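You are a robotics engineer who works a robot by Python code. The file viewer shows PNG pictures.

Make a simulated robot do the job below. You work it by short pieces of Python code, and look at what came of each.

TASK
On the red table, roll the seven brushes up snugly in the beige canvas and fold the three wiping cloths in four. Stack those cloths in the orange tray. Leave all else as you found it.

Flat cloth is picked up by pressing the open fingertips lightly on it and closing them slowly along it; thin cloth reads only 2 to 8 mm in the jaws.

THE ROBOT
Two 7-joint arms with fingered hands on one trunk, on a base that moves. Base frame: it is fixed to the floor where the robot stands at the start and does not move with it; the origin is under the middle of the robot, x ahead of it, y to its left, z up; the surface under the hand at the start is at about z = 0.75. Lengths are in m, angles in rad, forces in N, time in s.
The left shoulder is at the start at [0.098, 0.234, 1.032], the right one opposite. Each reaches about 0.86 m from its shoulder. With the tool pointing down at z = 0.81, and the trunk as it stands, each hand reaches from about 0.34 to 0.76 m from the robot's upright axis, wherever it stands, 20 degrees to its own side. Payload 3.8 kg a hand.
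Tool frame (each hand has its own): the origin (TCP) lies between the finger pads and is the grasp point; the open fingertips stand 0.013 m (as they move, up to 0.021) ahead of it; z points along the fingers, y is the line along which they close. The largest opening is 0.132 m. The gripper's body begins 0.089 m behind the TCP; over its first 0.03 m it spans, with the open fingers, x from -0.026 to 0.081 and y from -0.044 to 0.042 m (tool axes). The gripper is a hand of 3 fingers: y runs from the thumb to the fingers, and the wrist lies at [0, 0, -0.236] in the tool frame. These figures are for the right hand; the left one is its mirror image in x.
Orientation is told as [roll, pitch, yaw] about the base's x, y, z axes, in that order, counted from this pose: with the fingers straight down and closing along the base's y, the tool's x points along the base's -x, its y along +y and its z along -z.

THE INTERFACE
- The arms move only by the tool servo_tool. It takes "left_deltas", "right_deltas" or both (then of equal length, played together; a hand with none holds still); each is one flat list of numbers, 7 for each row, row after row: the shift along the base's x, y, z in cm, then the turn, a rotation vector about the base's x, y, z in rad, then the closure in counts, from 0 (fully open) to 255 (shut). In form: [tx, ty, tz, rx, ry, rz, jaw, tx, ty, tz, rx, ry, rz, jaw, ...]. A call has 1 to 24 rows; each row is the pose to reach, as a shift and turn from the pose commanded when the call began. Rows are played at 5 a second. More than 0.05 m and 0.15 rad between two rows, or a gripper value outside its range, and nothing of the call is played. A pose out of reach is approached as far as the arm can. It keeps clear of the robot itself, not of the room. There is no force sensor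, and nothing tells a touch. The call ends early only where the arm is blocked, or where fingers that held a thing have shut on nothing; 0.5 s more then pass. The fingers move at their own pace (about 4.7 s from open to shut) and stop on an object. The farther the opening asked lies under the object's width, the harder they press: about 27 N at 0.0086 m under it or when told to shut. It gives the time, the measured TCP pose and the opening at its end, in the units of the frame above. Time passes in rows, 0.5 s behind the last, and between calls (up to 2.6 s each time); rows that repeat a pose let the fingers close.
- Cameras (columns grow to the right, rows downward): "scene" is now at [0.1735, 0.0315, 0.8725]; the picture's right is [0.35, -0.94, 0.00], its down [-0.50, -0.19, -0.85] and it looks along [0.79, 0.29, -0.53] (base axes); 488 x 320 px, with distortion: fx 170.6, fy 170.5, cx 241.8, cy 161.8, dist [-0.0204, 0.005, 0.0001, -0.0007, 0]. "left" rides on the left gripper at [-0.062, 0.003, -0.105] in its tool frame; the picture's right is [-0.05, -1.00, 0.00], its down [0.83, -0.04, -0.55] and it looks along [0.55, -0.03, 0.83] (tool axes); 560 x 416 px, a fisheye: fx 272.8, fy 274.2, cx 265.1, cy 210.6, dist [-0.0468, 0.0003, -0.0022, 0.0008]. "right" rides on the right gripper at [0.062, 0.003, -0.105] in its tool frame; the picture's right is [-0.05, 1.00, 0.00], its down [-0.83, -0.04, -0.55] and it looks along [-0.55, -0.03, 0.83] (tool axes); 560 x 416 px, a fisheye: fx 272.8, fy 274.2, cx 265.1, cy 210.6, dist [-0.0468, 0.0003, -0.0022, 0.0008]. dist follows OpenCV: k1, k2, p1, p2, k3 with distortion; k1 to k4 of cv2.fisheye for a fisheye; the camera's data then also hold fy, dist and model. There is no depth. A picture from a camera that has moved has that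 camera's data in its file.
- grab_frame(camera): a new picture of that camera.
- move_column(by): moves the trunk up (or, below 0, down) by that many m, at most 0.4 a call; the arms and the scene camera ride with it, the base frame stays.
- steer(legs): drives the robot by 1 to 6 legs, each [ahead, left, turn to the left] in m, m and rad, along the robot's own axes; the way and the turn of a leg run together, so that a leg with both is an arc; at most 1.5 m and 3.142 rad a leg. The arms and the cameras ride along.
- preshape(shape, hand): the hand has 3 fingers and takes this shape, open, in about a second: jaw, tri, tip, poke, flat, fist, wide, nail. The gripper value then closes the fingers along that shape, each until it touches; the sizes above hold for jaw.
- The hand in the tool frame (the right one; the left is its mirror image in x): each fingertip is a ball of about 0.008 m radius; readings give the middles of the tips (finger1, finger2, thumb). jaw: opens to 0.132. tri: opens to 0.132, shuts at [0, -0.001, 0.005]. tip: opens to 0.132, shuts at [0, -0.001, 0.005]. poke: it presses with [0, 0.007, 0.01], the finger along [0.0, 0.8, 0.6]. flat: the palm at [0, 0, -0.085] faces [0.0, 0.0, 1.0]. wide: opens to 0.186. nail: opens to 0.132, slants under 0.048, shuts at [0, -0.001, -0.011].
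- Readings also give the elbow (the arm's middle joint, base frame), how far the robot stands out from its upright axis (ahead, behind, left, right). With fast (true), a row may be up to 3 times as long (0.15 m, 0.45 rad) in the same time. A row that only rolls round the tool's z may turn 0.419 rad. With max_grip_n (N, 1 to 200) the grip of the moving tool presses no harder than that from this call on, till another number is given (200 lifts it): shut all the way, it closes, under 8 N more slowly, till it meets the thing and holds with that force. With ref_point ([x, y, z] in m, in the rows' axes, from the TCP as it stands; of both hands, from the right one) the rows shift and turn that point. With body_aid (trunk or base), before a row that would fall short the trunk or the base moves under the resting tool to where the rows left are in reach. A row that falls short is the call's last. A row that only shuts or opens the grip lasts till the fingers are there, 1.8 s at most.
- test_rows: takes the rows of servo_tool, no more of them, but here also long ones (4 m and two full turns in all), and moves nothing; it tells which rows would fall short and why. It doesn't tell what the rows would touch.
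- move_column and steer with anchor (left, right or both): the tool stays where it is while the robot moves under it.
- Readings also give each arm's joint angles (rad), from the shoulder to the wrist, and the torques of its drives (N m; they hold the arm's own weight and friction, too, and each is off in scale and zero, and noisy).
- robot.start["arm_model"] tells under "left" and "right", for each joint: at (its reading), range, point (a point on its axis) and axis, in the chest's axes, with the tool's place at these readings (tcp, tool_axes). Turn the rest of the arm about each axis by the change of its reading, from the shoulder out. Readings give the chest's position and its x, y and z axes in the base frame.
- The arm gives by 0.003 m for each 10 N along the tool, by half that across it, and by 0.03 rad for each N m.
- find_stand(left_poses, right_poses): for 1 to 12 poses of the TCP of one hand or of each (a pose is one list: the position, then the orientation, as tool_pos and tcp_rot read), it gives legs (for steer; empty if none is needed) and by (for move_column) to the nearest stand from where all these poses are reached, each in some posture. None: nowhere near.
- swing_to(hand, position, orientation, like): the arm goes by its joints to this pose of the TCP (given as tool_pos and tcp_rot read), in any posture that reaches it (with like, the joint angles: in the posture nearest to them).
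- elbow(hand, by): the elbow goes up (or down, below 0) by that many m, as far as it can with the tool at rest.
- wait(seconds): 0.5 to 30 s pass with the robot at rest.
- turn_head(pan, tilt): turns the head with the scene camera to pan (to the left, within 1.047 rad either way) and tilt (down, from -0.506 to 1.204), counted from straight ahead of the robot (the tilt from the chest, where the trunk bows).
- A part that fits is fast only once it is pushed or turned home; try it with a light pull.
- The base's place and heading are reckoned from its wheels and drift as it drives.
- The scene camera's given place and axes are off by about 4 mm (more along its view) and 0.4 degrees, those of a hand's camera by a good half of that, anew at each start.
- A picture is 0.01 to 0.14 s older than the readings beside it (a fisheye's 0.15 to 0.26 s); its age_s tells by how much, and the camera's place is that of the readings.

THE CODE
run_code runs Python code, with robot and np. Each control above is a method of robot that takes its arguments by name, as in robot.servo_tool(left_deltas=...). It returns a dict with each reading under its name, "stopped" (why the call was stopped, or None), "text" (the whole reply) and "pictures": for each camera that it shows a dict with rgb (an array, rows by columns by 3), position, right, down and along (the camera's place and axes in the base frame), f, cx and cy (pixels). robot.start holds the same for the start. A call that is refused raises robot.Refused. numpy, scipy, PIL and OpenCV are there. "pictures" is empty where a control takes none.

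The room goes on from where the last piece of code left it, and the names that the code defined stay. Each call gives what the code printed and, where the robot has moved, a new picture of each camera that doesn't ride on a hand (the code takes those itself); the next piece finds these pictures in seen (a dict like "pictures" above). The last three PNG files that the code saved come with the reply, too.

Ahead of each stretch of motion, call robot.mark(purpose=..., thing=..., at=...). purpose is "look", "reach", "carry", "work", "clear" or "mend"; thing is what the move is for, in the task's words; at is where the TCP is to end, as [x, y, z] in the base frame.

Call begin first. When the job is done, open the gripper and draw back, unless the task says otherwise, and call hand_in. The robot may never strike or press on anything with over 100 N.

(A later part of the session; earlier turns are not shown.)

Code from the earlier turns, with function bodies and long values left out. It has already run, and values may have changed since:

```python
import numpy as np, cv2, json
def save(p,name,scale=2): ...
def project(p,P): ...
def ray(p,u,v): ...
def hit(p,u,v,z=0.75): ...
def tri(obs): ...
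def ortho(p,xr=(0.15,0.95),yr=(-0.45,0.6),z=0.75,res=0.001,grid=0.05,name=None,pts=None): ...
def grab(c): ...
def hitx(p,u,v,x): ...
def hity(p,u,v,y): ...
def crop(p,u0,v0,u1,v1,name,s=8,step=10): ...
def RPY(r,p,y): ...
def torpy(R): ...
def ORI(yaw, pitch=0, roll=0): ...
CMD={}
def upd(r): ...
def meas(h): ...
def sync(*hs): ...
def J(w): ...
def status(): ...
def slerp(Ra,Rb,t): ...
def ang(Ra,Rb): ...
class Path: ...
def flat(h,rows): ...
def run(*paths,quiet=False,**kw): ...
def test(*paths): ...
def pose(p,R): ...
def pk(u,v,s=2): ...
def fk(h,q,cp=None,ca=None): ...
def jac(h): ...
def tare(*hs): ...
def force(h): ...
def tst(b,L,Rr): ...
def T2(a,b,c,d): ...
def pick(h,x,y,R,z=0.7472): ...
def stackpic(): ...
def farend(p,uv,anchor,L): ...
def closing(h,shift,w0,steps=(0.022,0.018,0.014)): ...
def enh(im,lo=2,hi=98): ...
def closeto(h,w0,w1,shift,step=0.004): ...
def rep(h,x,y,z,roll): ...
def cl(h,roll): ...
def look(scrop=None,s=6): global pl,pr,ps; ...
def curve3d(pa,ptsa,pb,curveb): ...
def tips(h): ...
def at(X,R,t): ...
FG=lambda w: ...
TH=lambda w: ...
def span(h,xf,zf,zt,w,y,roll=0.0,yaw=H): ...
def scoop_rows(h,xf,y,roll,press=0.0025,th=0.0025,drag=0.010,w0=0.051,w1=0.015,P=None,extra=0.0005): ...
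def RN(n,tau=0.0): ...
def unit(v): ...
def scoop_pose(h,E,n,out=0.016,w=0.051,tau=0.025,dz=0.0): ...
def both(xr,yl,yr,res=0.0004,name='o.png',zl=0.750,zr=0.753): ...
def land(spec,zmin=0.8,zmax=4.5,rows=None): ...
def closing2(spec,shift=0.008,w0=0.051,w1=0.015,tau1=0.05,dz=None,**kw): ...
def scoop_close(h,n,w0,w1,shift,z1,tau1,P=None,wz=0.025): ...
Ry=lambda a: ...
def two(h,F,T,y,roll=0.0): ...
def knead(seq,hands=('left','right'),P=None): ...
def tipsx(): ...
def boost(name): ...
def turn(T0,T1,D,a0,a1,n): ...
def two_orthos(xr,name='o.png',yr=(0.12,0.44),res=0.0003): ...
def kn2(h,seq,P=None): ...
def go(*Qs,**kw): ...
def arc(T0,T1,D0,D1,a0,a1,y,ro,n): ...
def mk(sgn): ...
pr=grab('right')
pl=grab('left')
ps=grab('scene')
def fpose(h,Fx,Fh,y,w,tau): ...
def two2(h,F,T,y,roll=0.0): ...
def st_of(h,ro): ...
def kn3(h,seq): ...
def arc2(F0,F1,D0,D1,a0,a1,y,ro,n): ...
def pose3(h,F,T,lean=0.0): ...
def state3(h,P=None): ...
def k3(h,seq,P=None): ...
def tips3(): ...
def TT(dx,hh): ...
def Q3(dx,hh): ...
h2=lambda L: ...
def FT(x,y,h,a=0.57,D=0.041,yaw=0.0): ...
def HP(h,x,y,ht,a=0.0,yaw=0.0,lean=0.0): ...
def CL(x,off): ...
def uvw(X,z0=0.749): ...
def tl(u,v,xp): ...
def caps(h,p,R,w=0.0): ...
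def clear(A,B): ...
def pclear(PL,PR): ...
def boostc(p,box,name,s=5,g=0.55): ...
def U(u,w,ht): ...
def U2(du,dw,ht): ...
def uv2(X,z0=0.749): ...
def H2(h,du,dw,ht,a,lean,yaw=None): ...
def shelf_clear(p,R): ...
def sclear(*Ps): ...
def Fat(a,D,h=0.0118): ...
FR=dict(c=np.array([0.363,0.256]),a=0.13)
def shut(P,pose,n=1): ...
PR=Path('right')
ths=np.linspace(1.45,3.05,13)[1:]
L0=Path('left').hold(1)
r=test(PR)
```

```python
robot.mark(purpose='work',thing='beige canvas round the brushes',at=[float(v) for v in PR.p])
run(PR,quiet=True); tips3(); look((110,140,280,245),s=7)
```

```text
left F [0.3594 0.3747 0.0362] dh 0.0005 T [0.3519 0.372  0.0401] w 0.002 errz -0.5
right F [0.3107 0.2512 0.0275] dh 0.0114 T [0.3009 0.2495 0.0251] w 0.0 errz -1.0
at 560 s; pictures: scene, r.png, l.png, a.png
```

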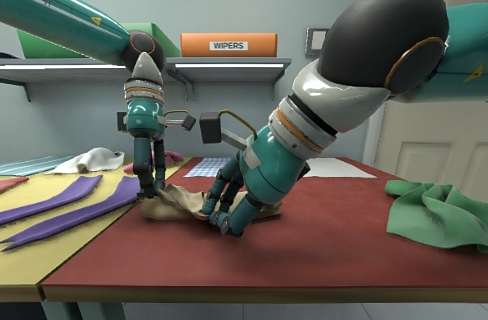

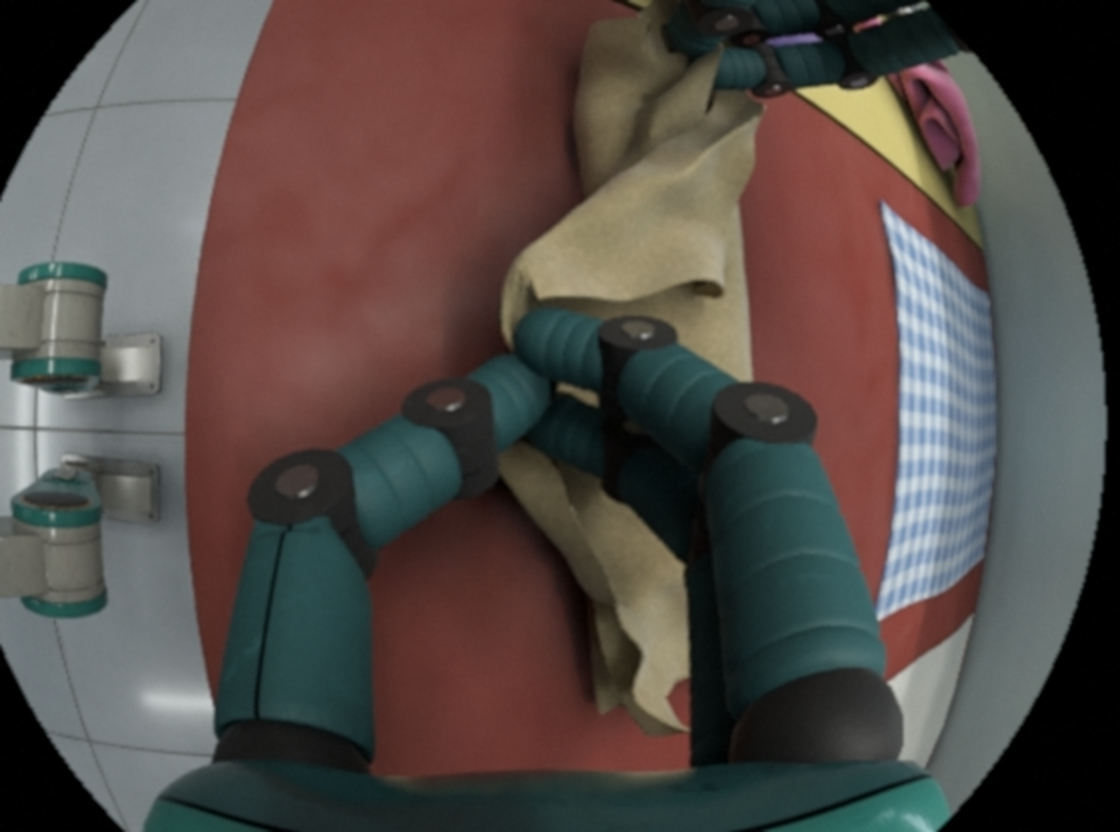

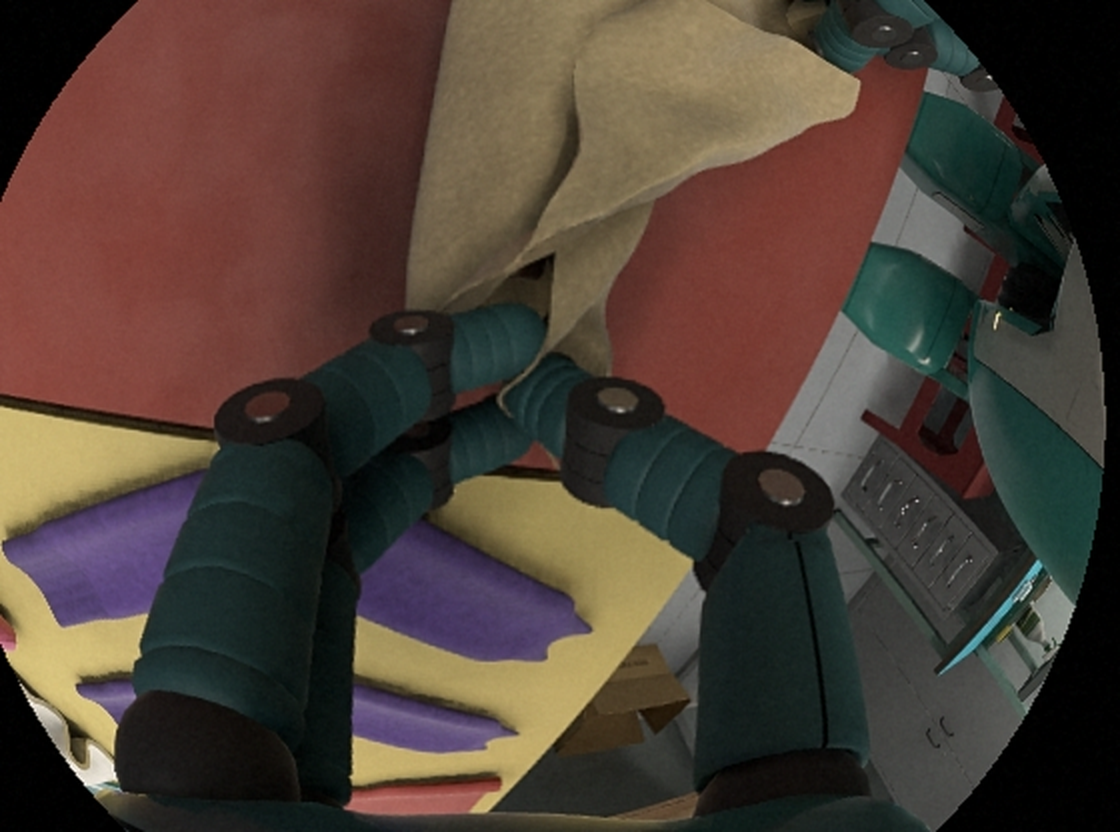

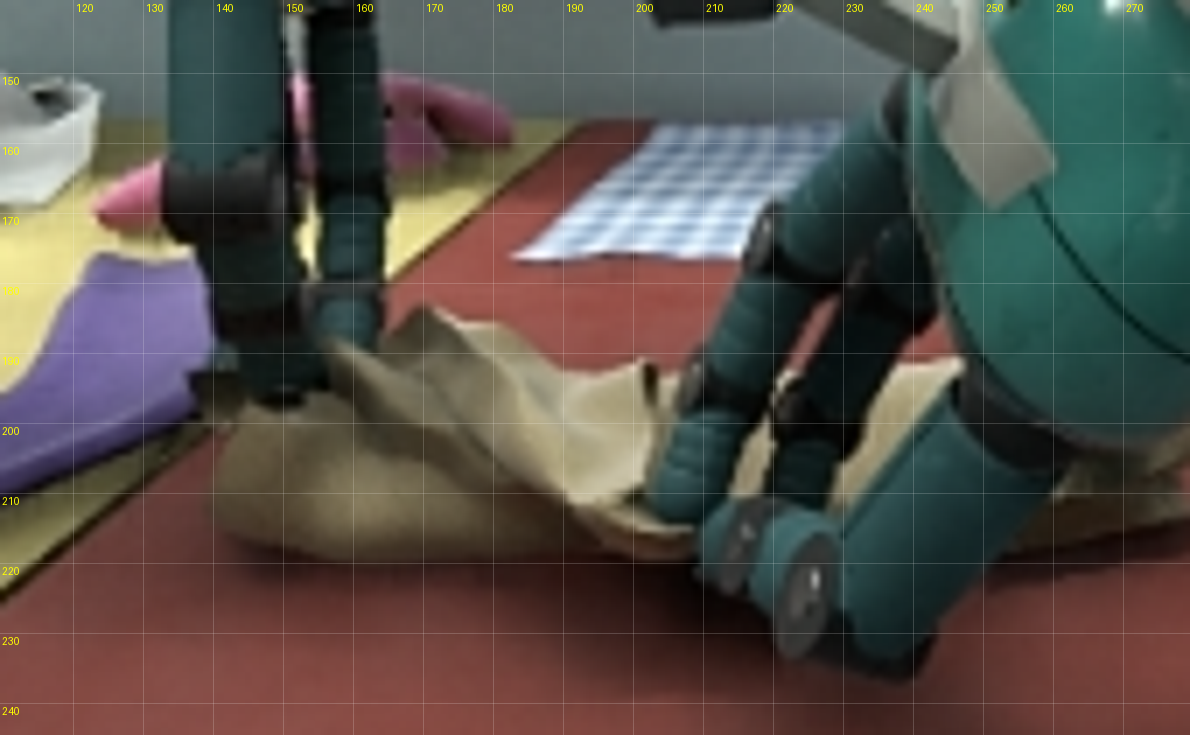

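```python
crop(pr,240,30,400,180,'c1.png',s=7); crop(ps,155,175,215,225,'c2.png',s=18,step=5); crop(pl,190,0,450,170,'c3.png',s=4)
for nm,obs in [('tip',[(pr,*h2([(715,288)])[0]),(ps,201.7,191.3)]),('peak',[(pr,*h2([(722,135)])[0]),(ps,170.5,183.2)]),('apexfold',[(pr,*h2([(520,262)])[0]),(pl,*h2([(858,88)])[0])])]:
    X,e=tri(obs); print(nm,uv2(X),np.round(e,4))
_=[print(uv2(x)) for x in curve3d(pl,h2([(625,10),(590,35),(575,65),(578,110),(578,150),(560,185),(540,220),(520,258)]),pr,h2([(722,290),(722,250),(718,215),(716,180),(722,140),(745,120),(762,108)]))]
```

```text
tip [-0.01    0.0244  0.043 ] [0.003 0.003]
peak [-0.0058  0.07    0.0547] [0.008 0.008]
apexfold [-0.0614  0.0252  0.0385] [0.0015 0.0015]
(312.25, 4.75) [0.3627 0.2865 0.7821] 0.0
(294.75, 17.25) [0.3665 0.2944 0.7785] 0.0
(287.25, 32.25) [0.367  0.302  0.7775] 0.0
(288.75, 54.75) [0.3641 0.3117 0.7805] 0.0
(288.75, 74.75) [0.3626 0.32   0.7842] 0.0
(279.75, 92.25) [0.3641 0.328  0.7853] 0.0
(269.75, 109.75) [0.3686 0.3348 0.7936] 0.0
(259.75, 128.75) [0.372  0.3405 0.7973] 0.0016
[0.0037 0.0303 0.0331]
[0.0085 0.0376 0.0295]
[0.0099 0.0451 0.0285]
[0.0083 0.0551 0.0315]
[0.0079 0.0635 0.0352]
[0.0104 0.0712 0.0363]
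[0.0158 0.0774 0.0446]
[0.0199 0.0826 0.0483]
at 560 s; pictures: c1.png, c2.png, c3.png
```

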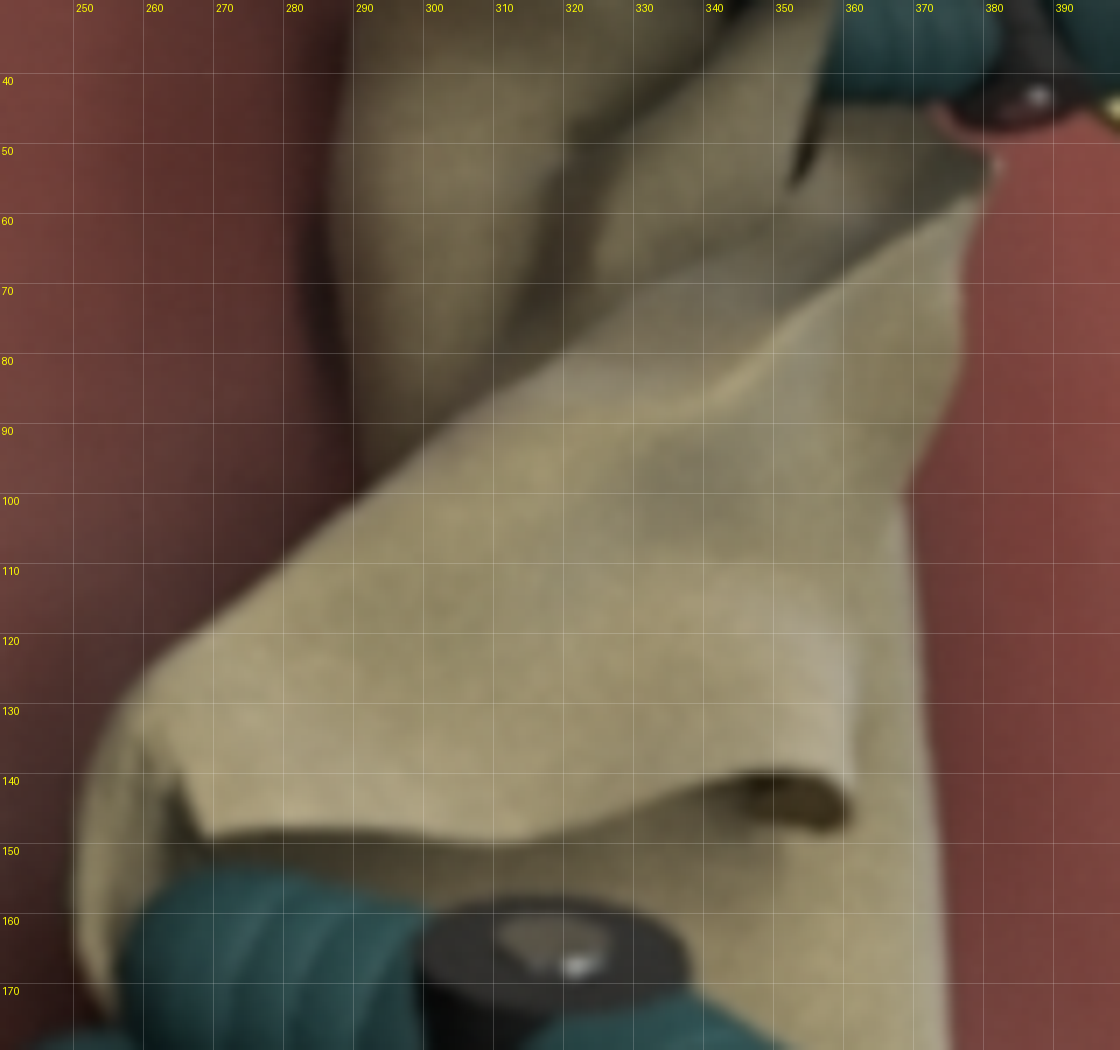

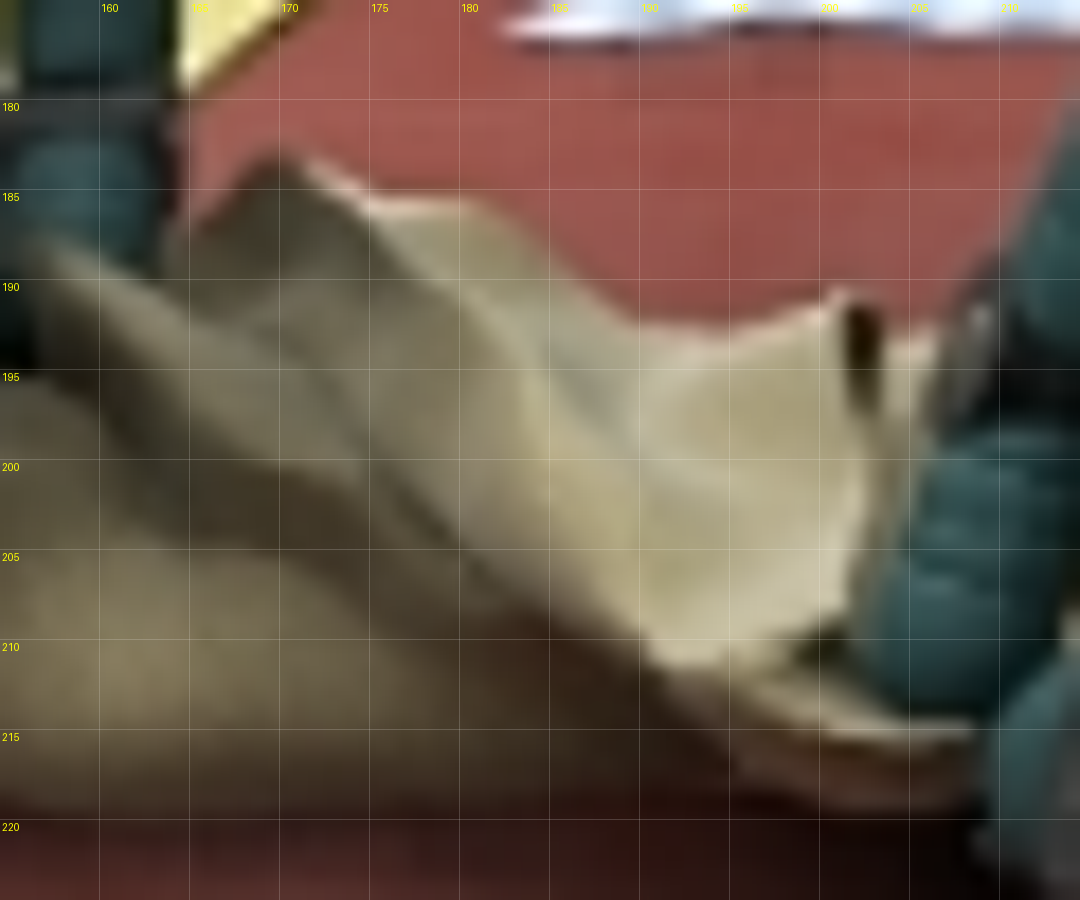

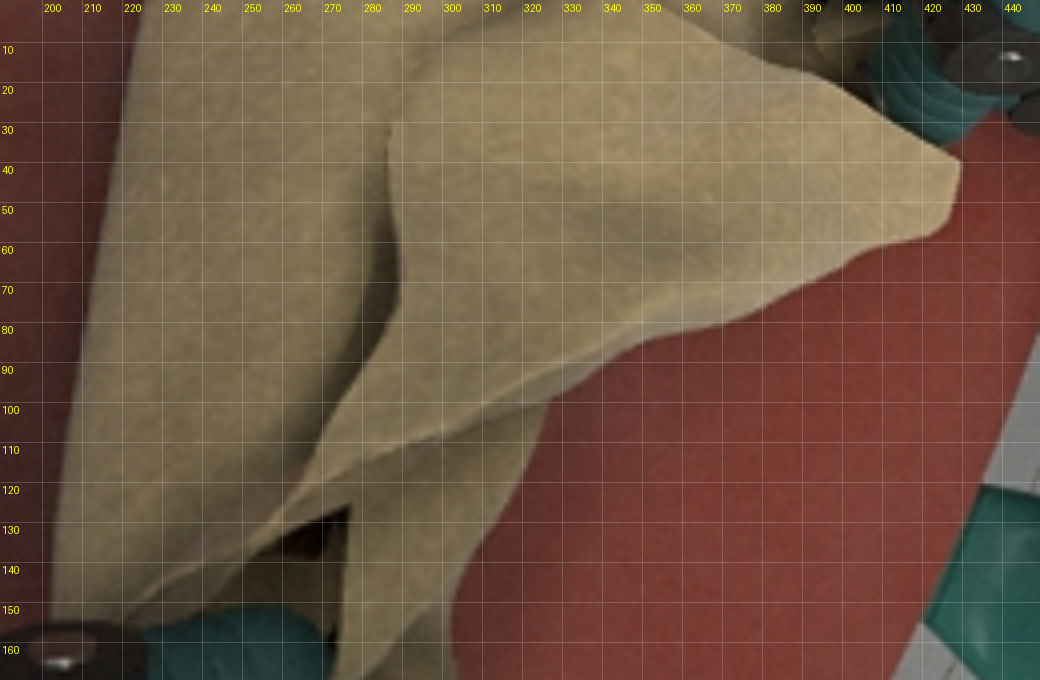

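```python
P=Path('left')
shut(P,H2('left',0.009,0.118,0.028,0.35,0.0,0.27),2)
s=state3('left',P); F=uv2(s[0:3],0);T=uv2(s[3:6],0); print(F,T)
k3('left',[(U2(F[0]+0.003,F[1]+0.001,F[2]-0.001),U2(T[0]-0.009,T[1]-0.001,T[2]+0.005),0.0,3),
           (U2(F[0]+0.006,F[1]+0.030,F[2]+0.002),U2(T[0]-0.012,T[1]+0.028,T[2]+0.010),0.0,3),
           (U2(0.024,0.140,0.066),U2(-0.018,0.138,0.074),-0.08,3),
           (U2(0.024,0.085,0.074),U2(-0.026,0.087,0.080),-0.2,3),
           (U2(0.020,0.036,0.058),U2(-0.030,0.042,0.062),-0.22,3)],P)
R0=Path('right').hold(1)
print(sclear(P),pclear(P,R0)); r=test(P)
if 'every row' in r['text'] and pclear(P,R0)[0]>0.006:
    robot.mark(purpose='reach',thing='left corner of the beige canvas',at=[float(v) for v in P.p])
    run(P,quiet=True); tips3(); look((110,140,280,245),s=7)
```

```text
[0.0169 0.1191 0.0251] [0.0011 0.1169 0.0309]
0.1141 (0.02, 6, 1)
every row is in reach
left fingertips at the last pose, as now bent (base frame): [[0.359, 0.282, 0.811], [0.359, 0.305, 0.805], [0.351, 0.294, 0.81]]
Traceback (most recent call last):
  File "code184", line 23, in tips3
    t=tips(h)-[0,0,ZT[h]]; print(h,'F',t[:2].mean(0).round(4),'dh',round(t[0,2]-t[1,2],4),'T',t[2].round(4),'w',S[h+'_width'],'errz',round((meas(h)[0]-CMD[h][0])[2]*1000,1))
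      ~~~~^^^
  File "code62", line 3, in tips
    p,R=meas(h); return (p+np.array(S[h+'_fingertips'])@R.T).round(4)
        ~~~~^^^
  File "code6", line 12, in meas
    def meas(h): return np.array(S[h+'_tool_pos'],float),RPY(*S[h+'_tcp_rot'])
                                                         ~~~^^^^^^^^^^^^^^^^^^
  File "code6", line 3, in RPY
    def RPY(r,p,y): return Rot.from_euler('xyz',[r,p,y]).as_matrix()@R0
                           ~~~~~~~~~~~~~~~~~~~~~~~~~~~~~~~~~~~~~~~~~^~~
ValueError: matmul: Input operand 1 does not have enough dimensions (has 0, gufunc core with signature (n?,k),(k,m?)->(n?,m?) requires 1)
at 564 s; pictures: scene
```

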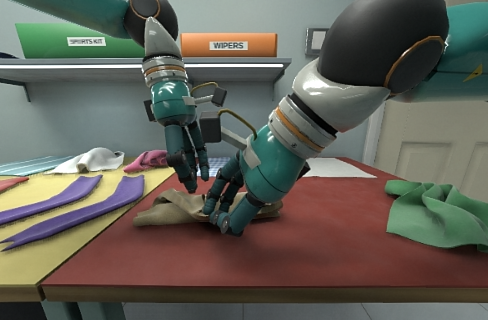

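```python
R0=np.diag([-1.0,1.0,-1.0])
print(np.abs(meas('left')[1]-CMD['left'][1]).max(), np.abs(meas('right')[1]-CMD['right'][1]).max())
tips3(); look((110,140,280,245),s=7)
```

```text
0.0038725471062315553 0.002010060596555341
left F [0.3781 0.2926 0.0572] dh 0.0056 T [0.3288 0.2918 0.0608] w 0.0304 errz -0.2
right F [0.3108 0.2514 0.0277] dh 0.0114 T [0.301  0.2496 0.0253] w 0.0 errz -0.8
at 564 s; pictures: r.png, l.png, a.png
```

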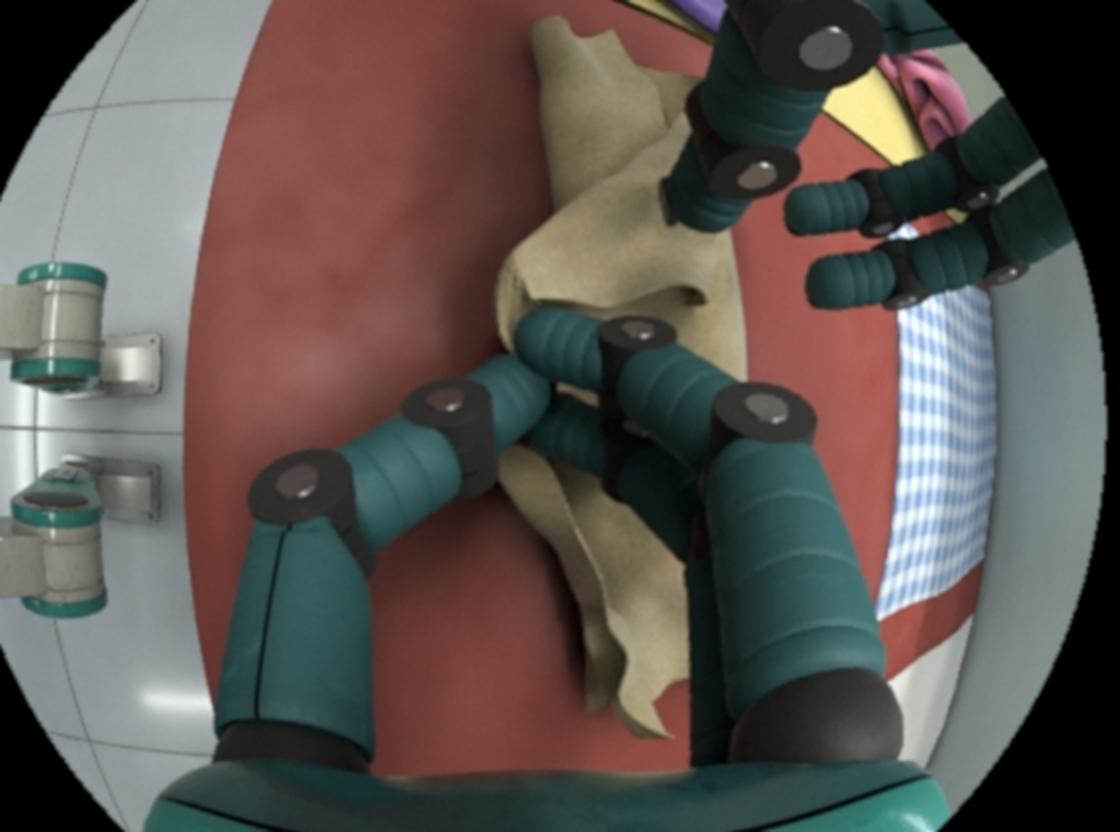

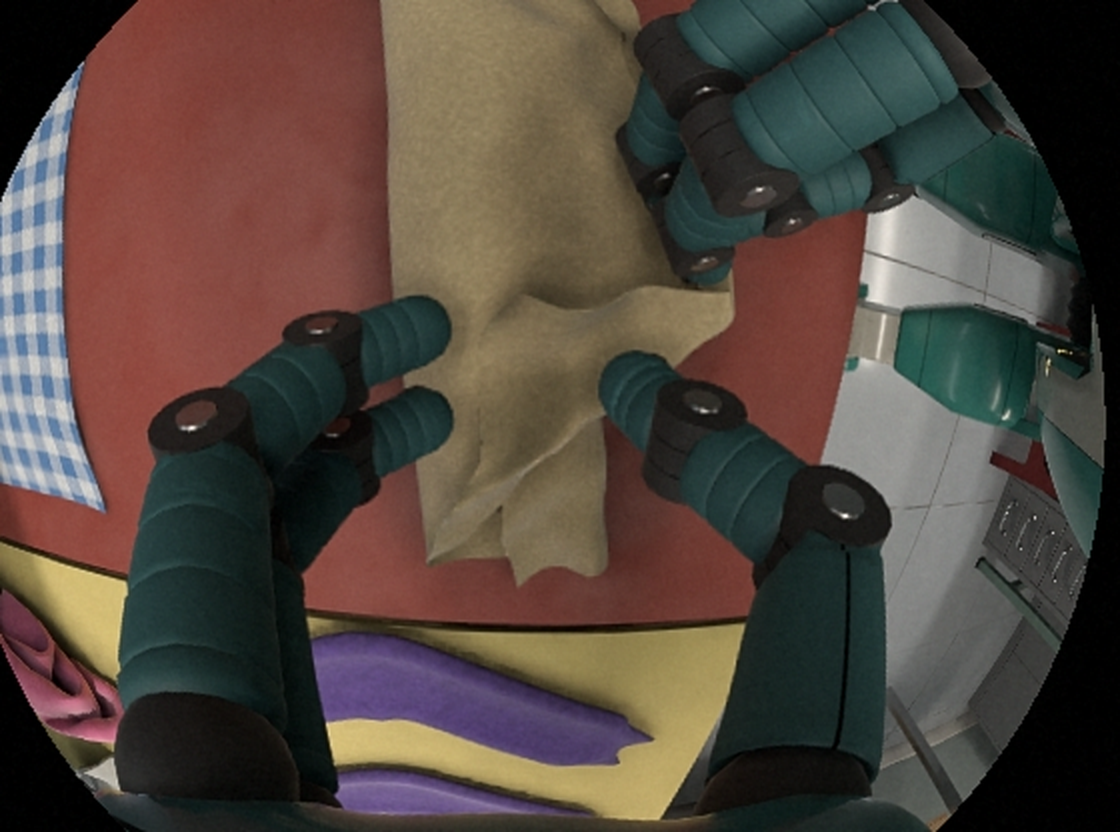

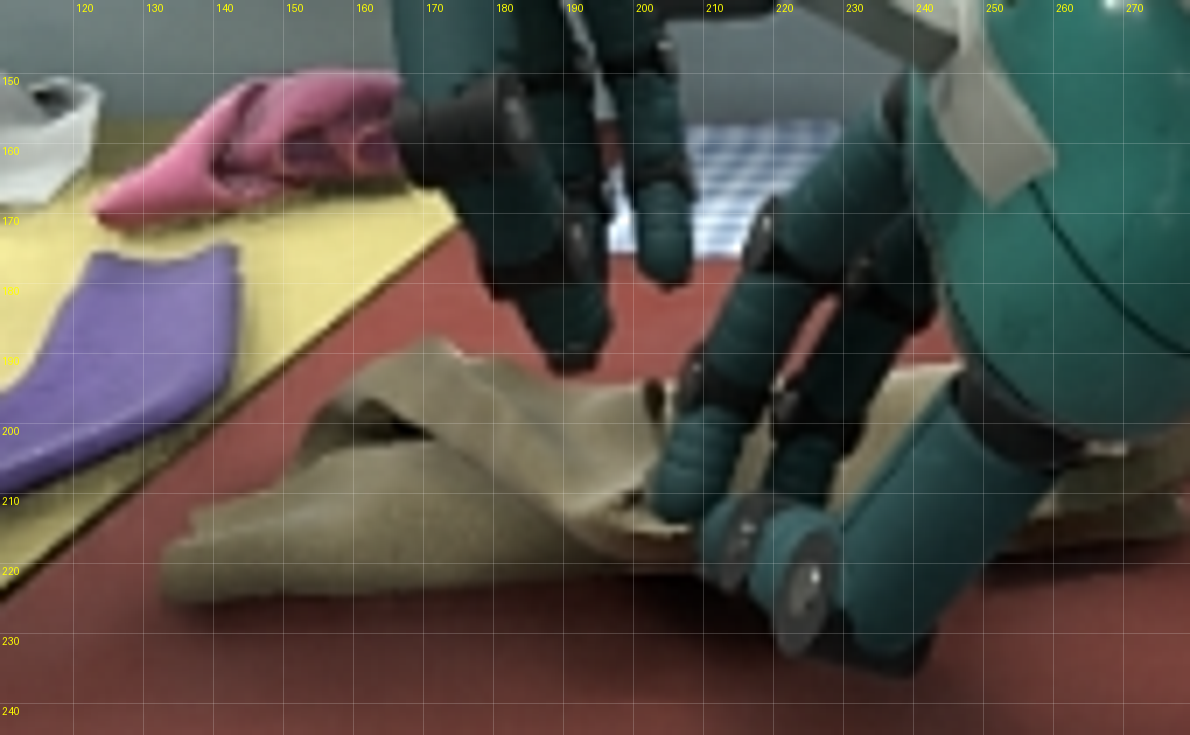

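```python
def U(X): return [round(float(v),3) for v in uv2(X)]
X,e=tri([(pl,*h2([(526,296)])[0]),(pr,*h2([(700,290)])[0])]); print('tip',U(X),np.round(e,4))
X,e=tri([(pl,*h2([(526,296)])[0]),(ps,202.5,194)]); print('tip2',U(X),np.round(e,4))
import io,contextlib
def c3(pa,A,pb,B):
    with contextlib.redirect_stdout(io.StringIO()): return [U(x) for x in curve3d(pa,A,pb,B)]
print('faredge',c3(pl,h2([(526,296),(550,304),(575,310),(610,300),(640,287),(680,288),(728,290)]),pr,h2([(705,295),(685,286),(650,297),(610,306),(570,303),(530,298),(510,262)])))
print('front',[U(hit(pl,*q,0.762)) for q in h2([(382,10),(388,150),(392,280),(420,480),(428,555)])])
print('rear',[U(hit(pl,*q,0.762)) for q in h2([(638,20),(604,430),(605,500),(607,560)])])
print('rearR',[U(hit(pr,*q,0.762)) for q in h2([(533,40),(541,120),(555,205),(565,570),(586,640),(588,700)])])
crop(pl,190,110,380,300,'c1.png',s=6)
```

```text
tip [-0.006, 0.022, 0.033] [0.0006 0.0006]
tip2 [-0.006, 0.024, 0.036] [0.0028 0.0028]
faredge [[-0.006, 0.021, 0.034], [-0.019, 0.038, -0.051], [-0.028, 0.039, -0.036], [-0.038, 0.032, -0.013], [-0.033, 0.018, 0.05], [-0.038, 0.017, 0.063], [-0.061, 0.021, 0.038]]
front [[0.032, -0.075, 0.013], [0.032, -0.025, 0.013], [0.034, 0.016, 0.013], [0.034, 0.083, 0.013], [0.036, 0.115, 0.013]]
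rear [[-0.047, -0.066, 0.013], [-0.03, 0.07, 0.013], [-0.03, 0.097, 0.013], [-0.031, 0.124, 0.013]]
rearR [[-0.039, 0.112, 0.013], [-0.039, 0.079, 0.013], [-0.038, 0.051, 0.013], [-0.044, -0.051, 0.013], [-0.039, -0.075, 0.013], [-0.04, -0.097, 0.013]]
at 564 s; pictures: c1.png
```

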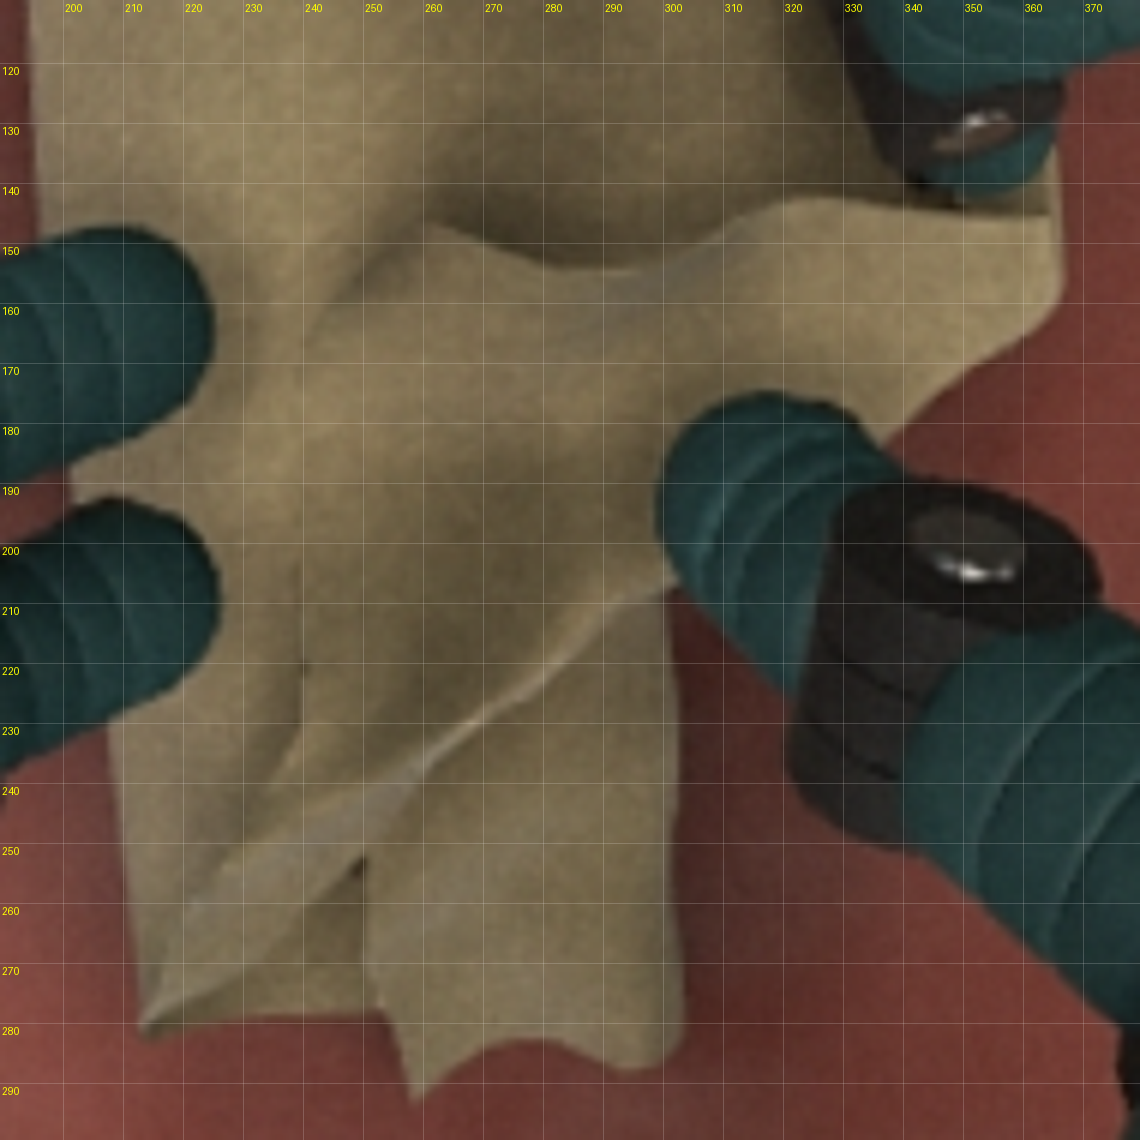

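```python
def hitu(p,u,v,du):
    d=ray(p,u,v); n=np.array([np.cos(FR['a']),np.sin(FR['a']),0]); c=np.r_[FR['c'],0]+n*du
    return p['position']+d*((c-p['position'])@n)/(d@n)
for du in (0.0,0.01,0.02):
    print(du,[U(hitu(ps,u,v,du)) for u,v in [(195,194),(206,193.5),(225,192.7),(240,192),(172,188)]])
    print('  R',[U(hitu(pr,*q,du)) for q in h2([(735,245),(743,300),(746,360)])])
P=k3('left',[(U2(0.019,0.039,0.046),U2(-0.029,0.041,0.044),-0.03,2),(U2(0.017,0.039,0.0385),U2(-0.028,0.041,0.0345),-0.03,2)])
print(pclear(P,Path('right').hold(1)))
```

```text
0.0 [[-0.0, 0.04, 0.035], [0.0, 0.021, 0.034], [0.0, -0.011, 0.034], [0.0, -0.038, 0.034], [-0.0, 0.077, 0.048]]
  R [[0.0, 0.034, 0.043], [0.0, 0.019, 0.043], [0.0, 0.003, 0.042]]
0.01 [[0.01, 0.042, 0.03], [0.01, 0.022, 0.03], [0.01, -0.012, 0.029], [0.01, -0.039, 0.029], [0.01, 0.08, 0.044]]
  R [[0.01, 0.037, 0.034], [0.01, 0.02, 0.034], [0.01, 0.003, 0.033]]
0.02 [[0.02, 0.043, 0.025], [0.02, 0.023, 0.025], [0.02, -0.012, 0.025], [0.02, -0.04, 0.025], [0.02, 0.083, 0.04]]
  R [[0.02, 0.04, 0.025], [0.02, 0.022, 0.025], [0.02, 0.003, 0.024]]
(0.0105, 7, 0)
at 564 s; pictures: none, as the robot has not moved
```

```python
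P=k3('left',[(U2(0.019,0.039,0.046),U2(-0.028,0.041,0.044),-0.03,2),(U2(0.0175,0.039,0.0355),U2(-0.026,0.041,0.032),-0.03,3)])
print(pclear(P,Path('right').hold(1)))
robot.mark(purpose='reach',thing='left corner of the beige canvas',at=[float(v) for v in P.p])
run(P,quiet=True); tips3(); look((150,160,250,235),s=11)
```

```text
(0.0108, 7, 0)
left F [0.3764 0.2954 0.0349] dh 0.0004 T [0.3324 0.2919 0.0308] w 0.027 errz -1.2
right F [0.3107 0.2514 0.0276] dh 0.0114 T [0.3009 0.2497 0.0252] w 0.0 errz -0.9
at 566 s; pictures: scene, r.png, l.png, a.png
```

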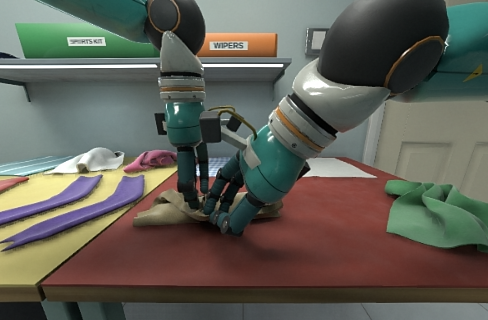

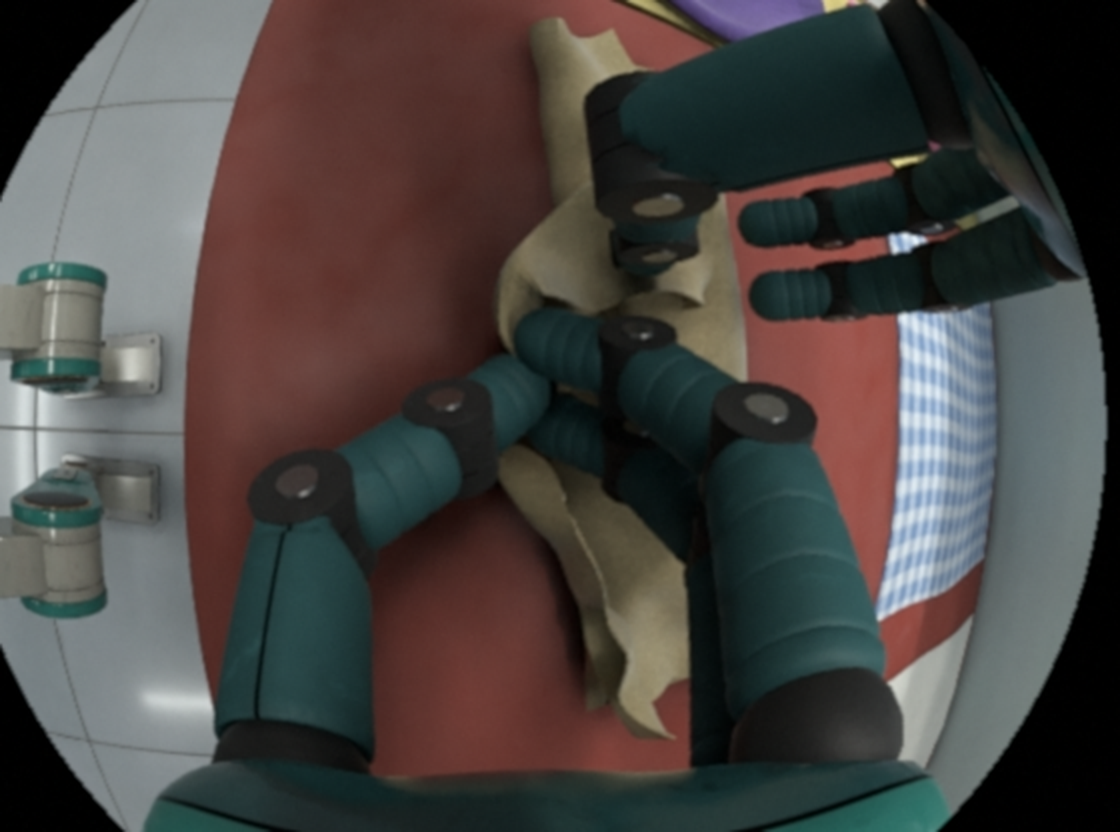

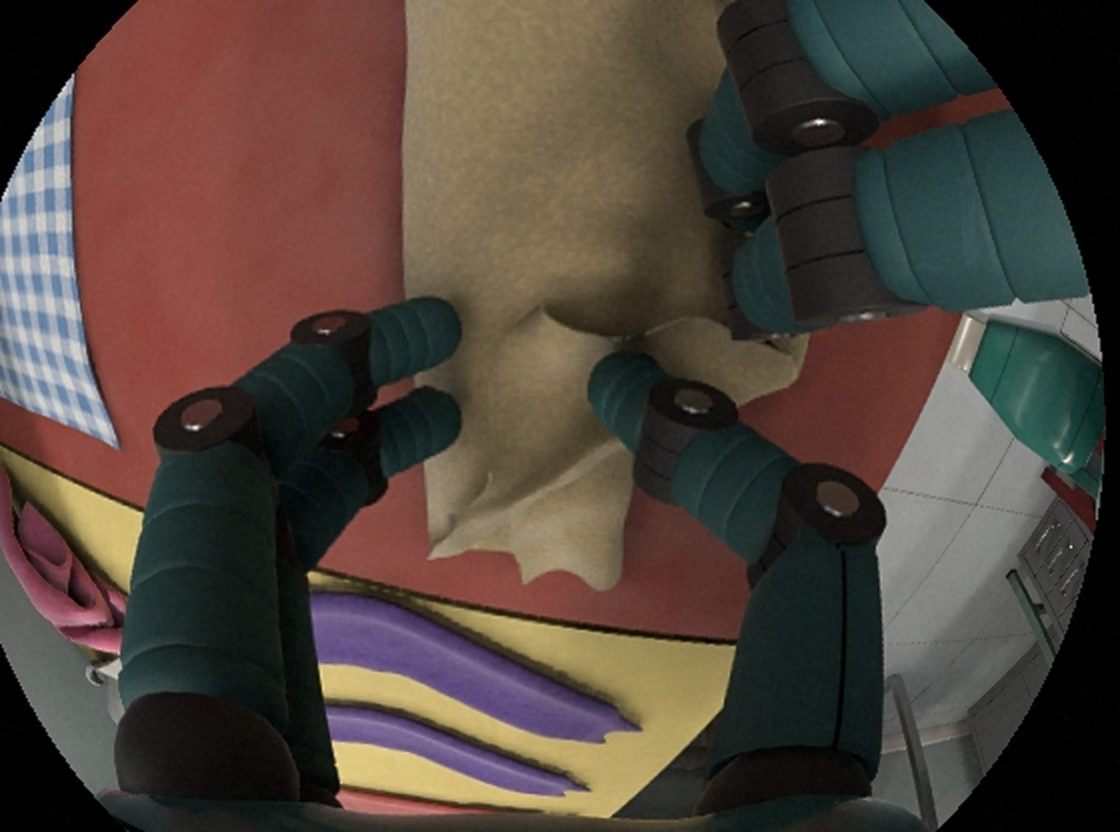

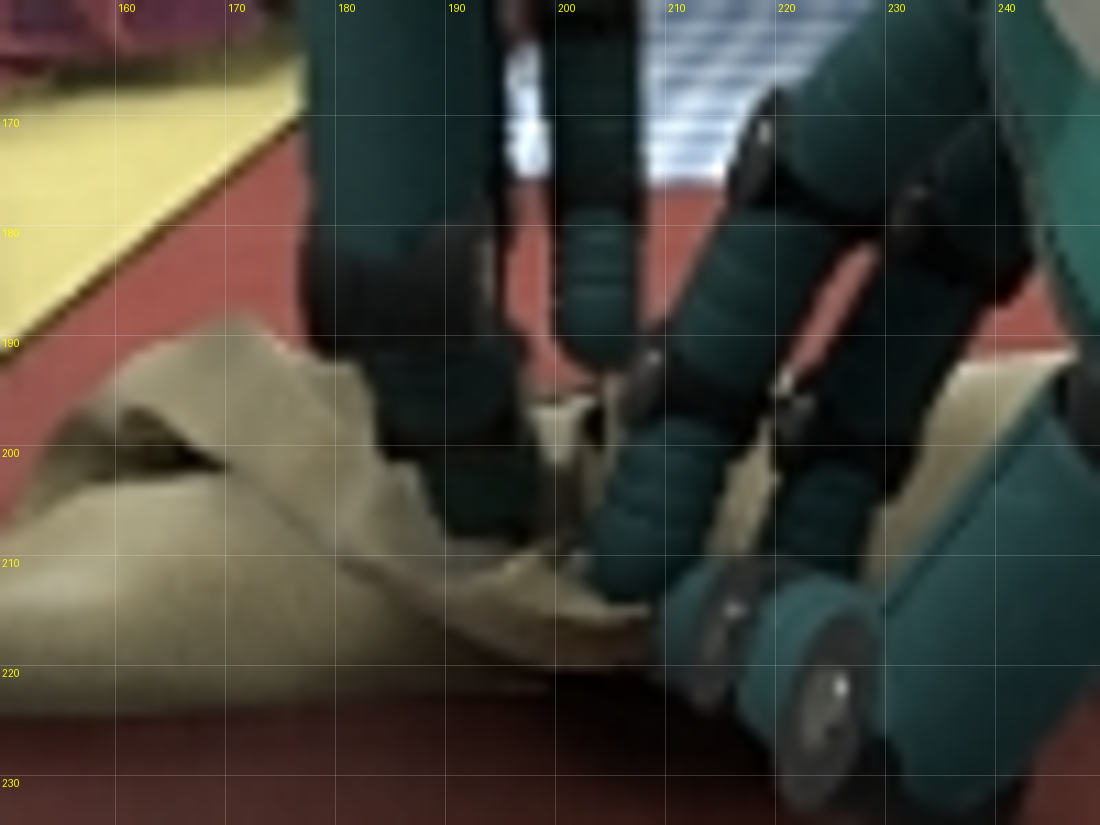

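```python
P=k3('left',[(U2(0.014,0.038,0.0315),U2(-0.026,0.040,0.030),-0.02,2),(U2(0.001,0.038,0.0305),U2(-0.026,0.040,0.029),-0.02,3)])
run(P,quiet=True); tips3(); look((150,160,250,235),s=11)
```

```text
left F [0.352  0.2919 0.0322] dh 0.0009 T [0.3455 0.2924 0.0343] w 0.0072 errz -0.3
right F [0.3107 0.2514 0.0276] dh 0.0114 T [0.3009 0.2496 0.0252] w 0.0 errz -0.9
at 567 s; pictures: scene, r.png, l.png, a.png
```

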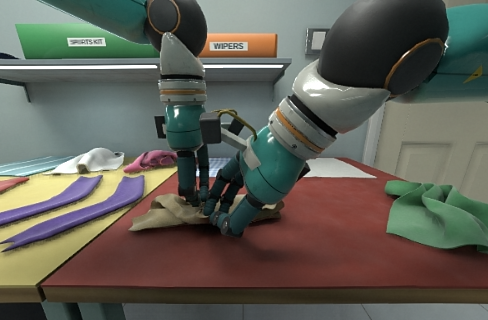

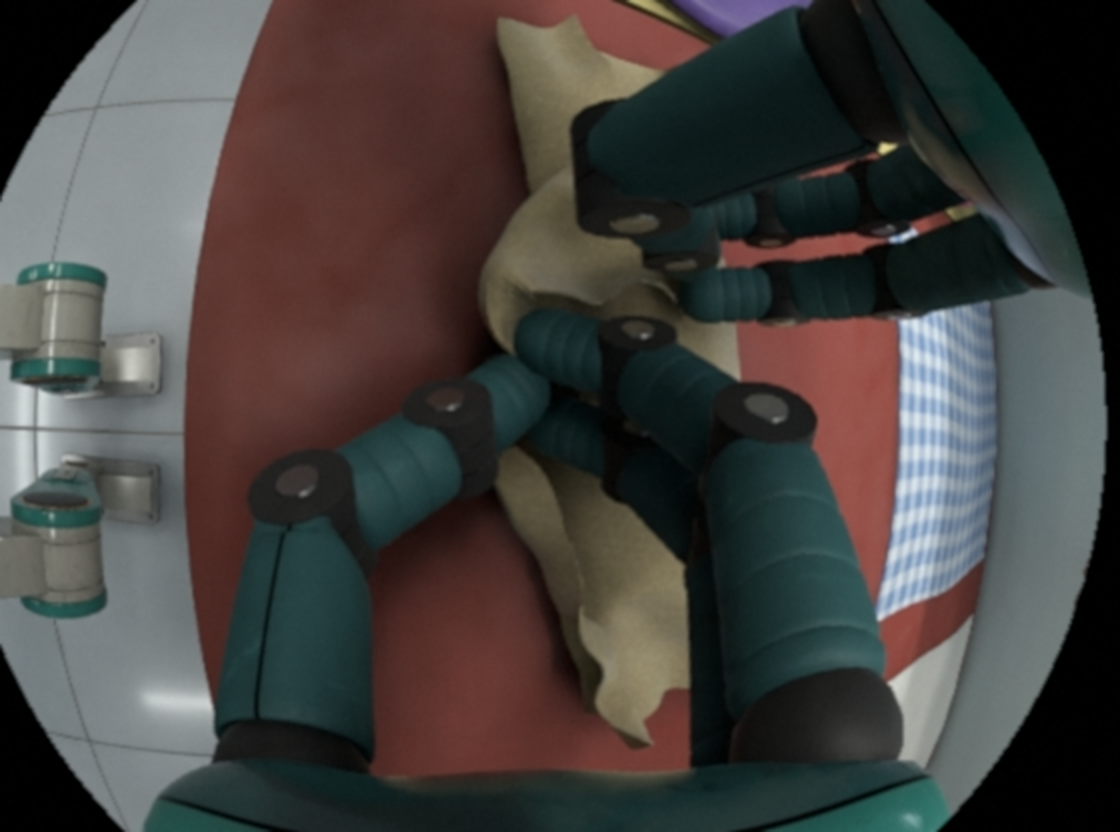

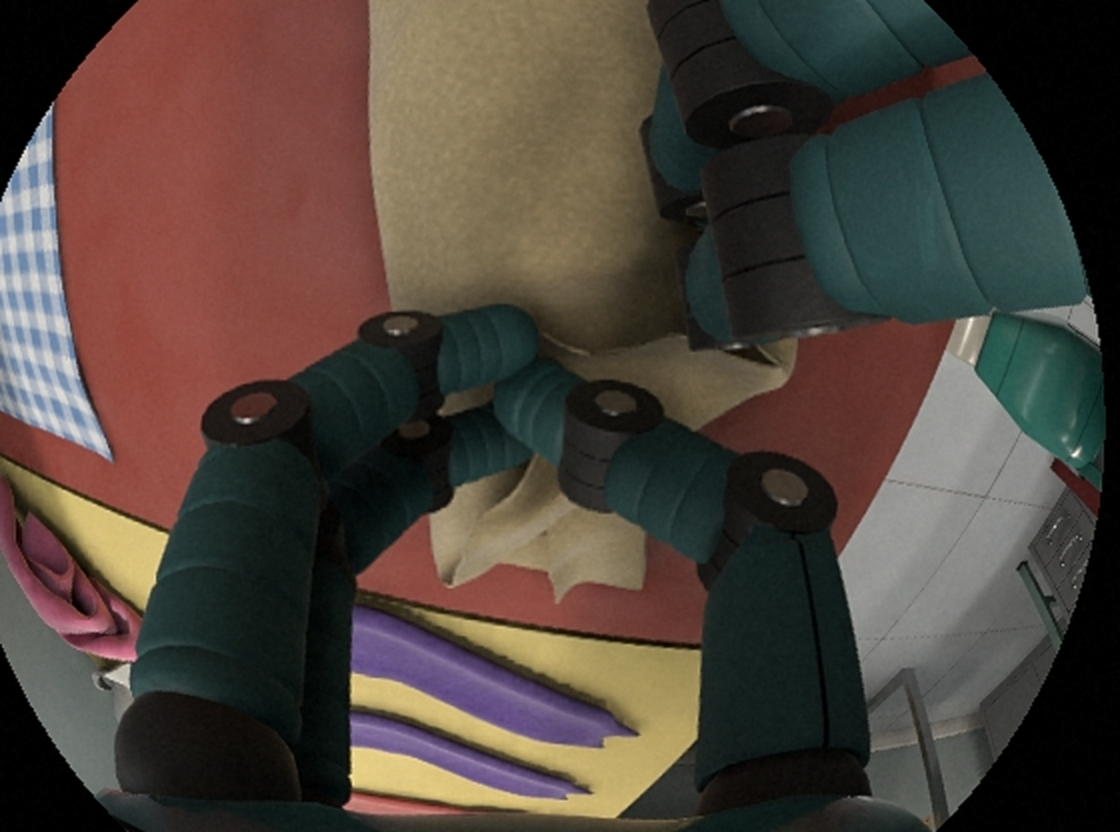

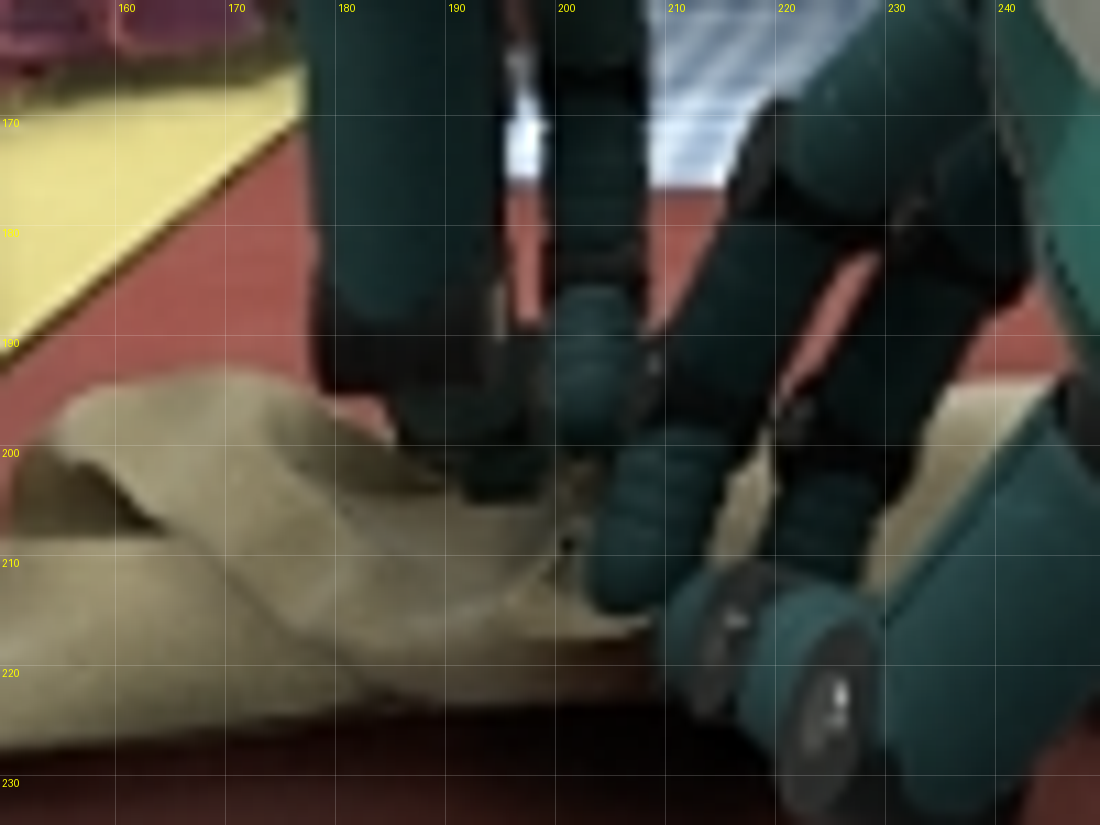

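```python
P=Path('left'); P.hold(2,255)
P.to(P.p+[0,0.002,0.008],P.R,255,n=2); P.to(P.p+[0,0.004,0.010],P.R,255,n=2)
robot.mark(purpose='work',thing='left corner of the beige canvas',at=[float(v) for v in P.p])
run(P,quiet=True); tips3(); look((130,160,250,235),s=9)
```

```text
left F [0.3486 0.2984 0.0497] dh 0.0012 T [0.3458 0.2981 0.0518] w 0.0 errz -0.5
right F [0.3107 0.2514 0.0276] dh 0.0114 T [0.3009 0.2496 0.0252] w 0.0 errz -0.9
at 569 s; pictures: scene, r.png, l.png, a.png
```

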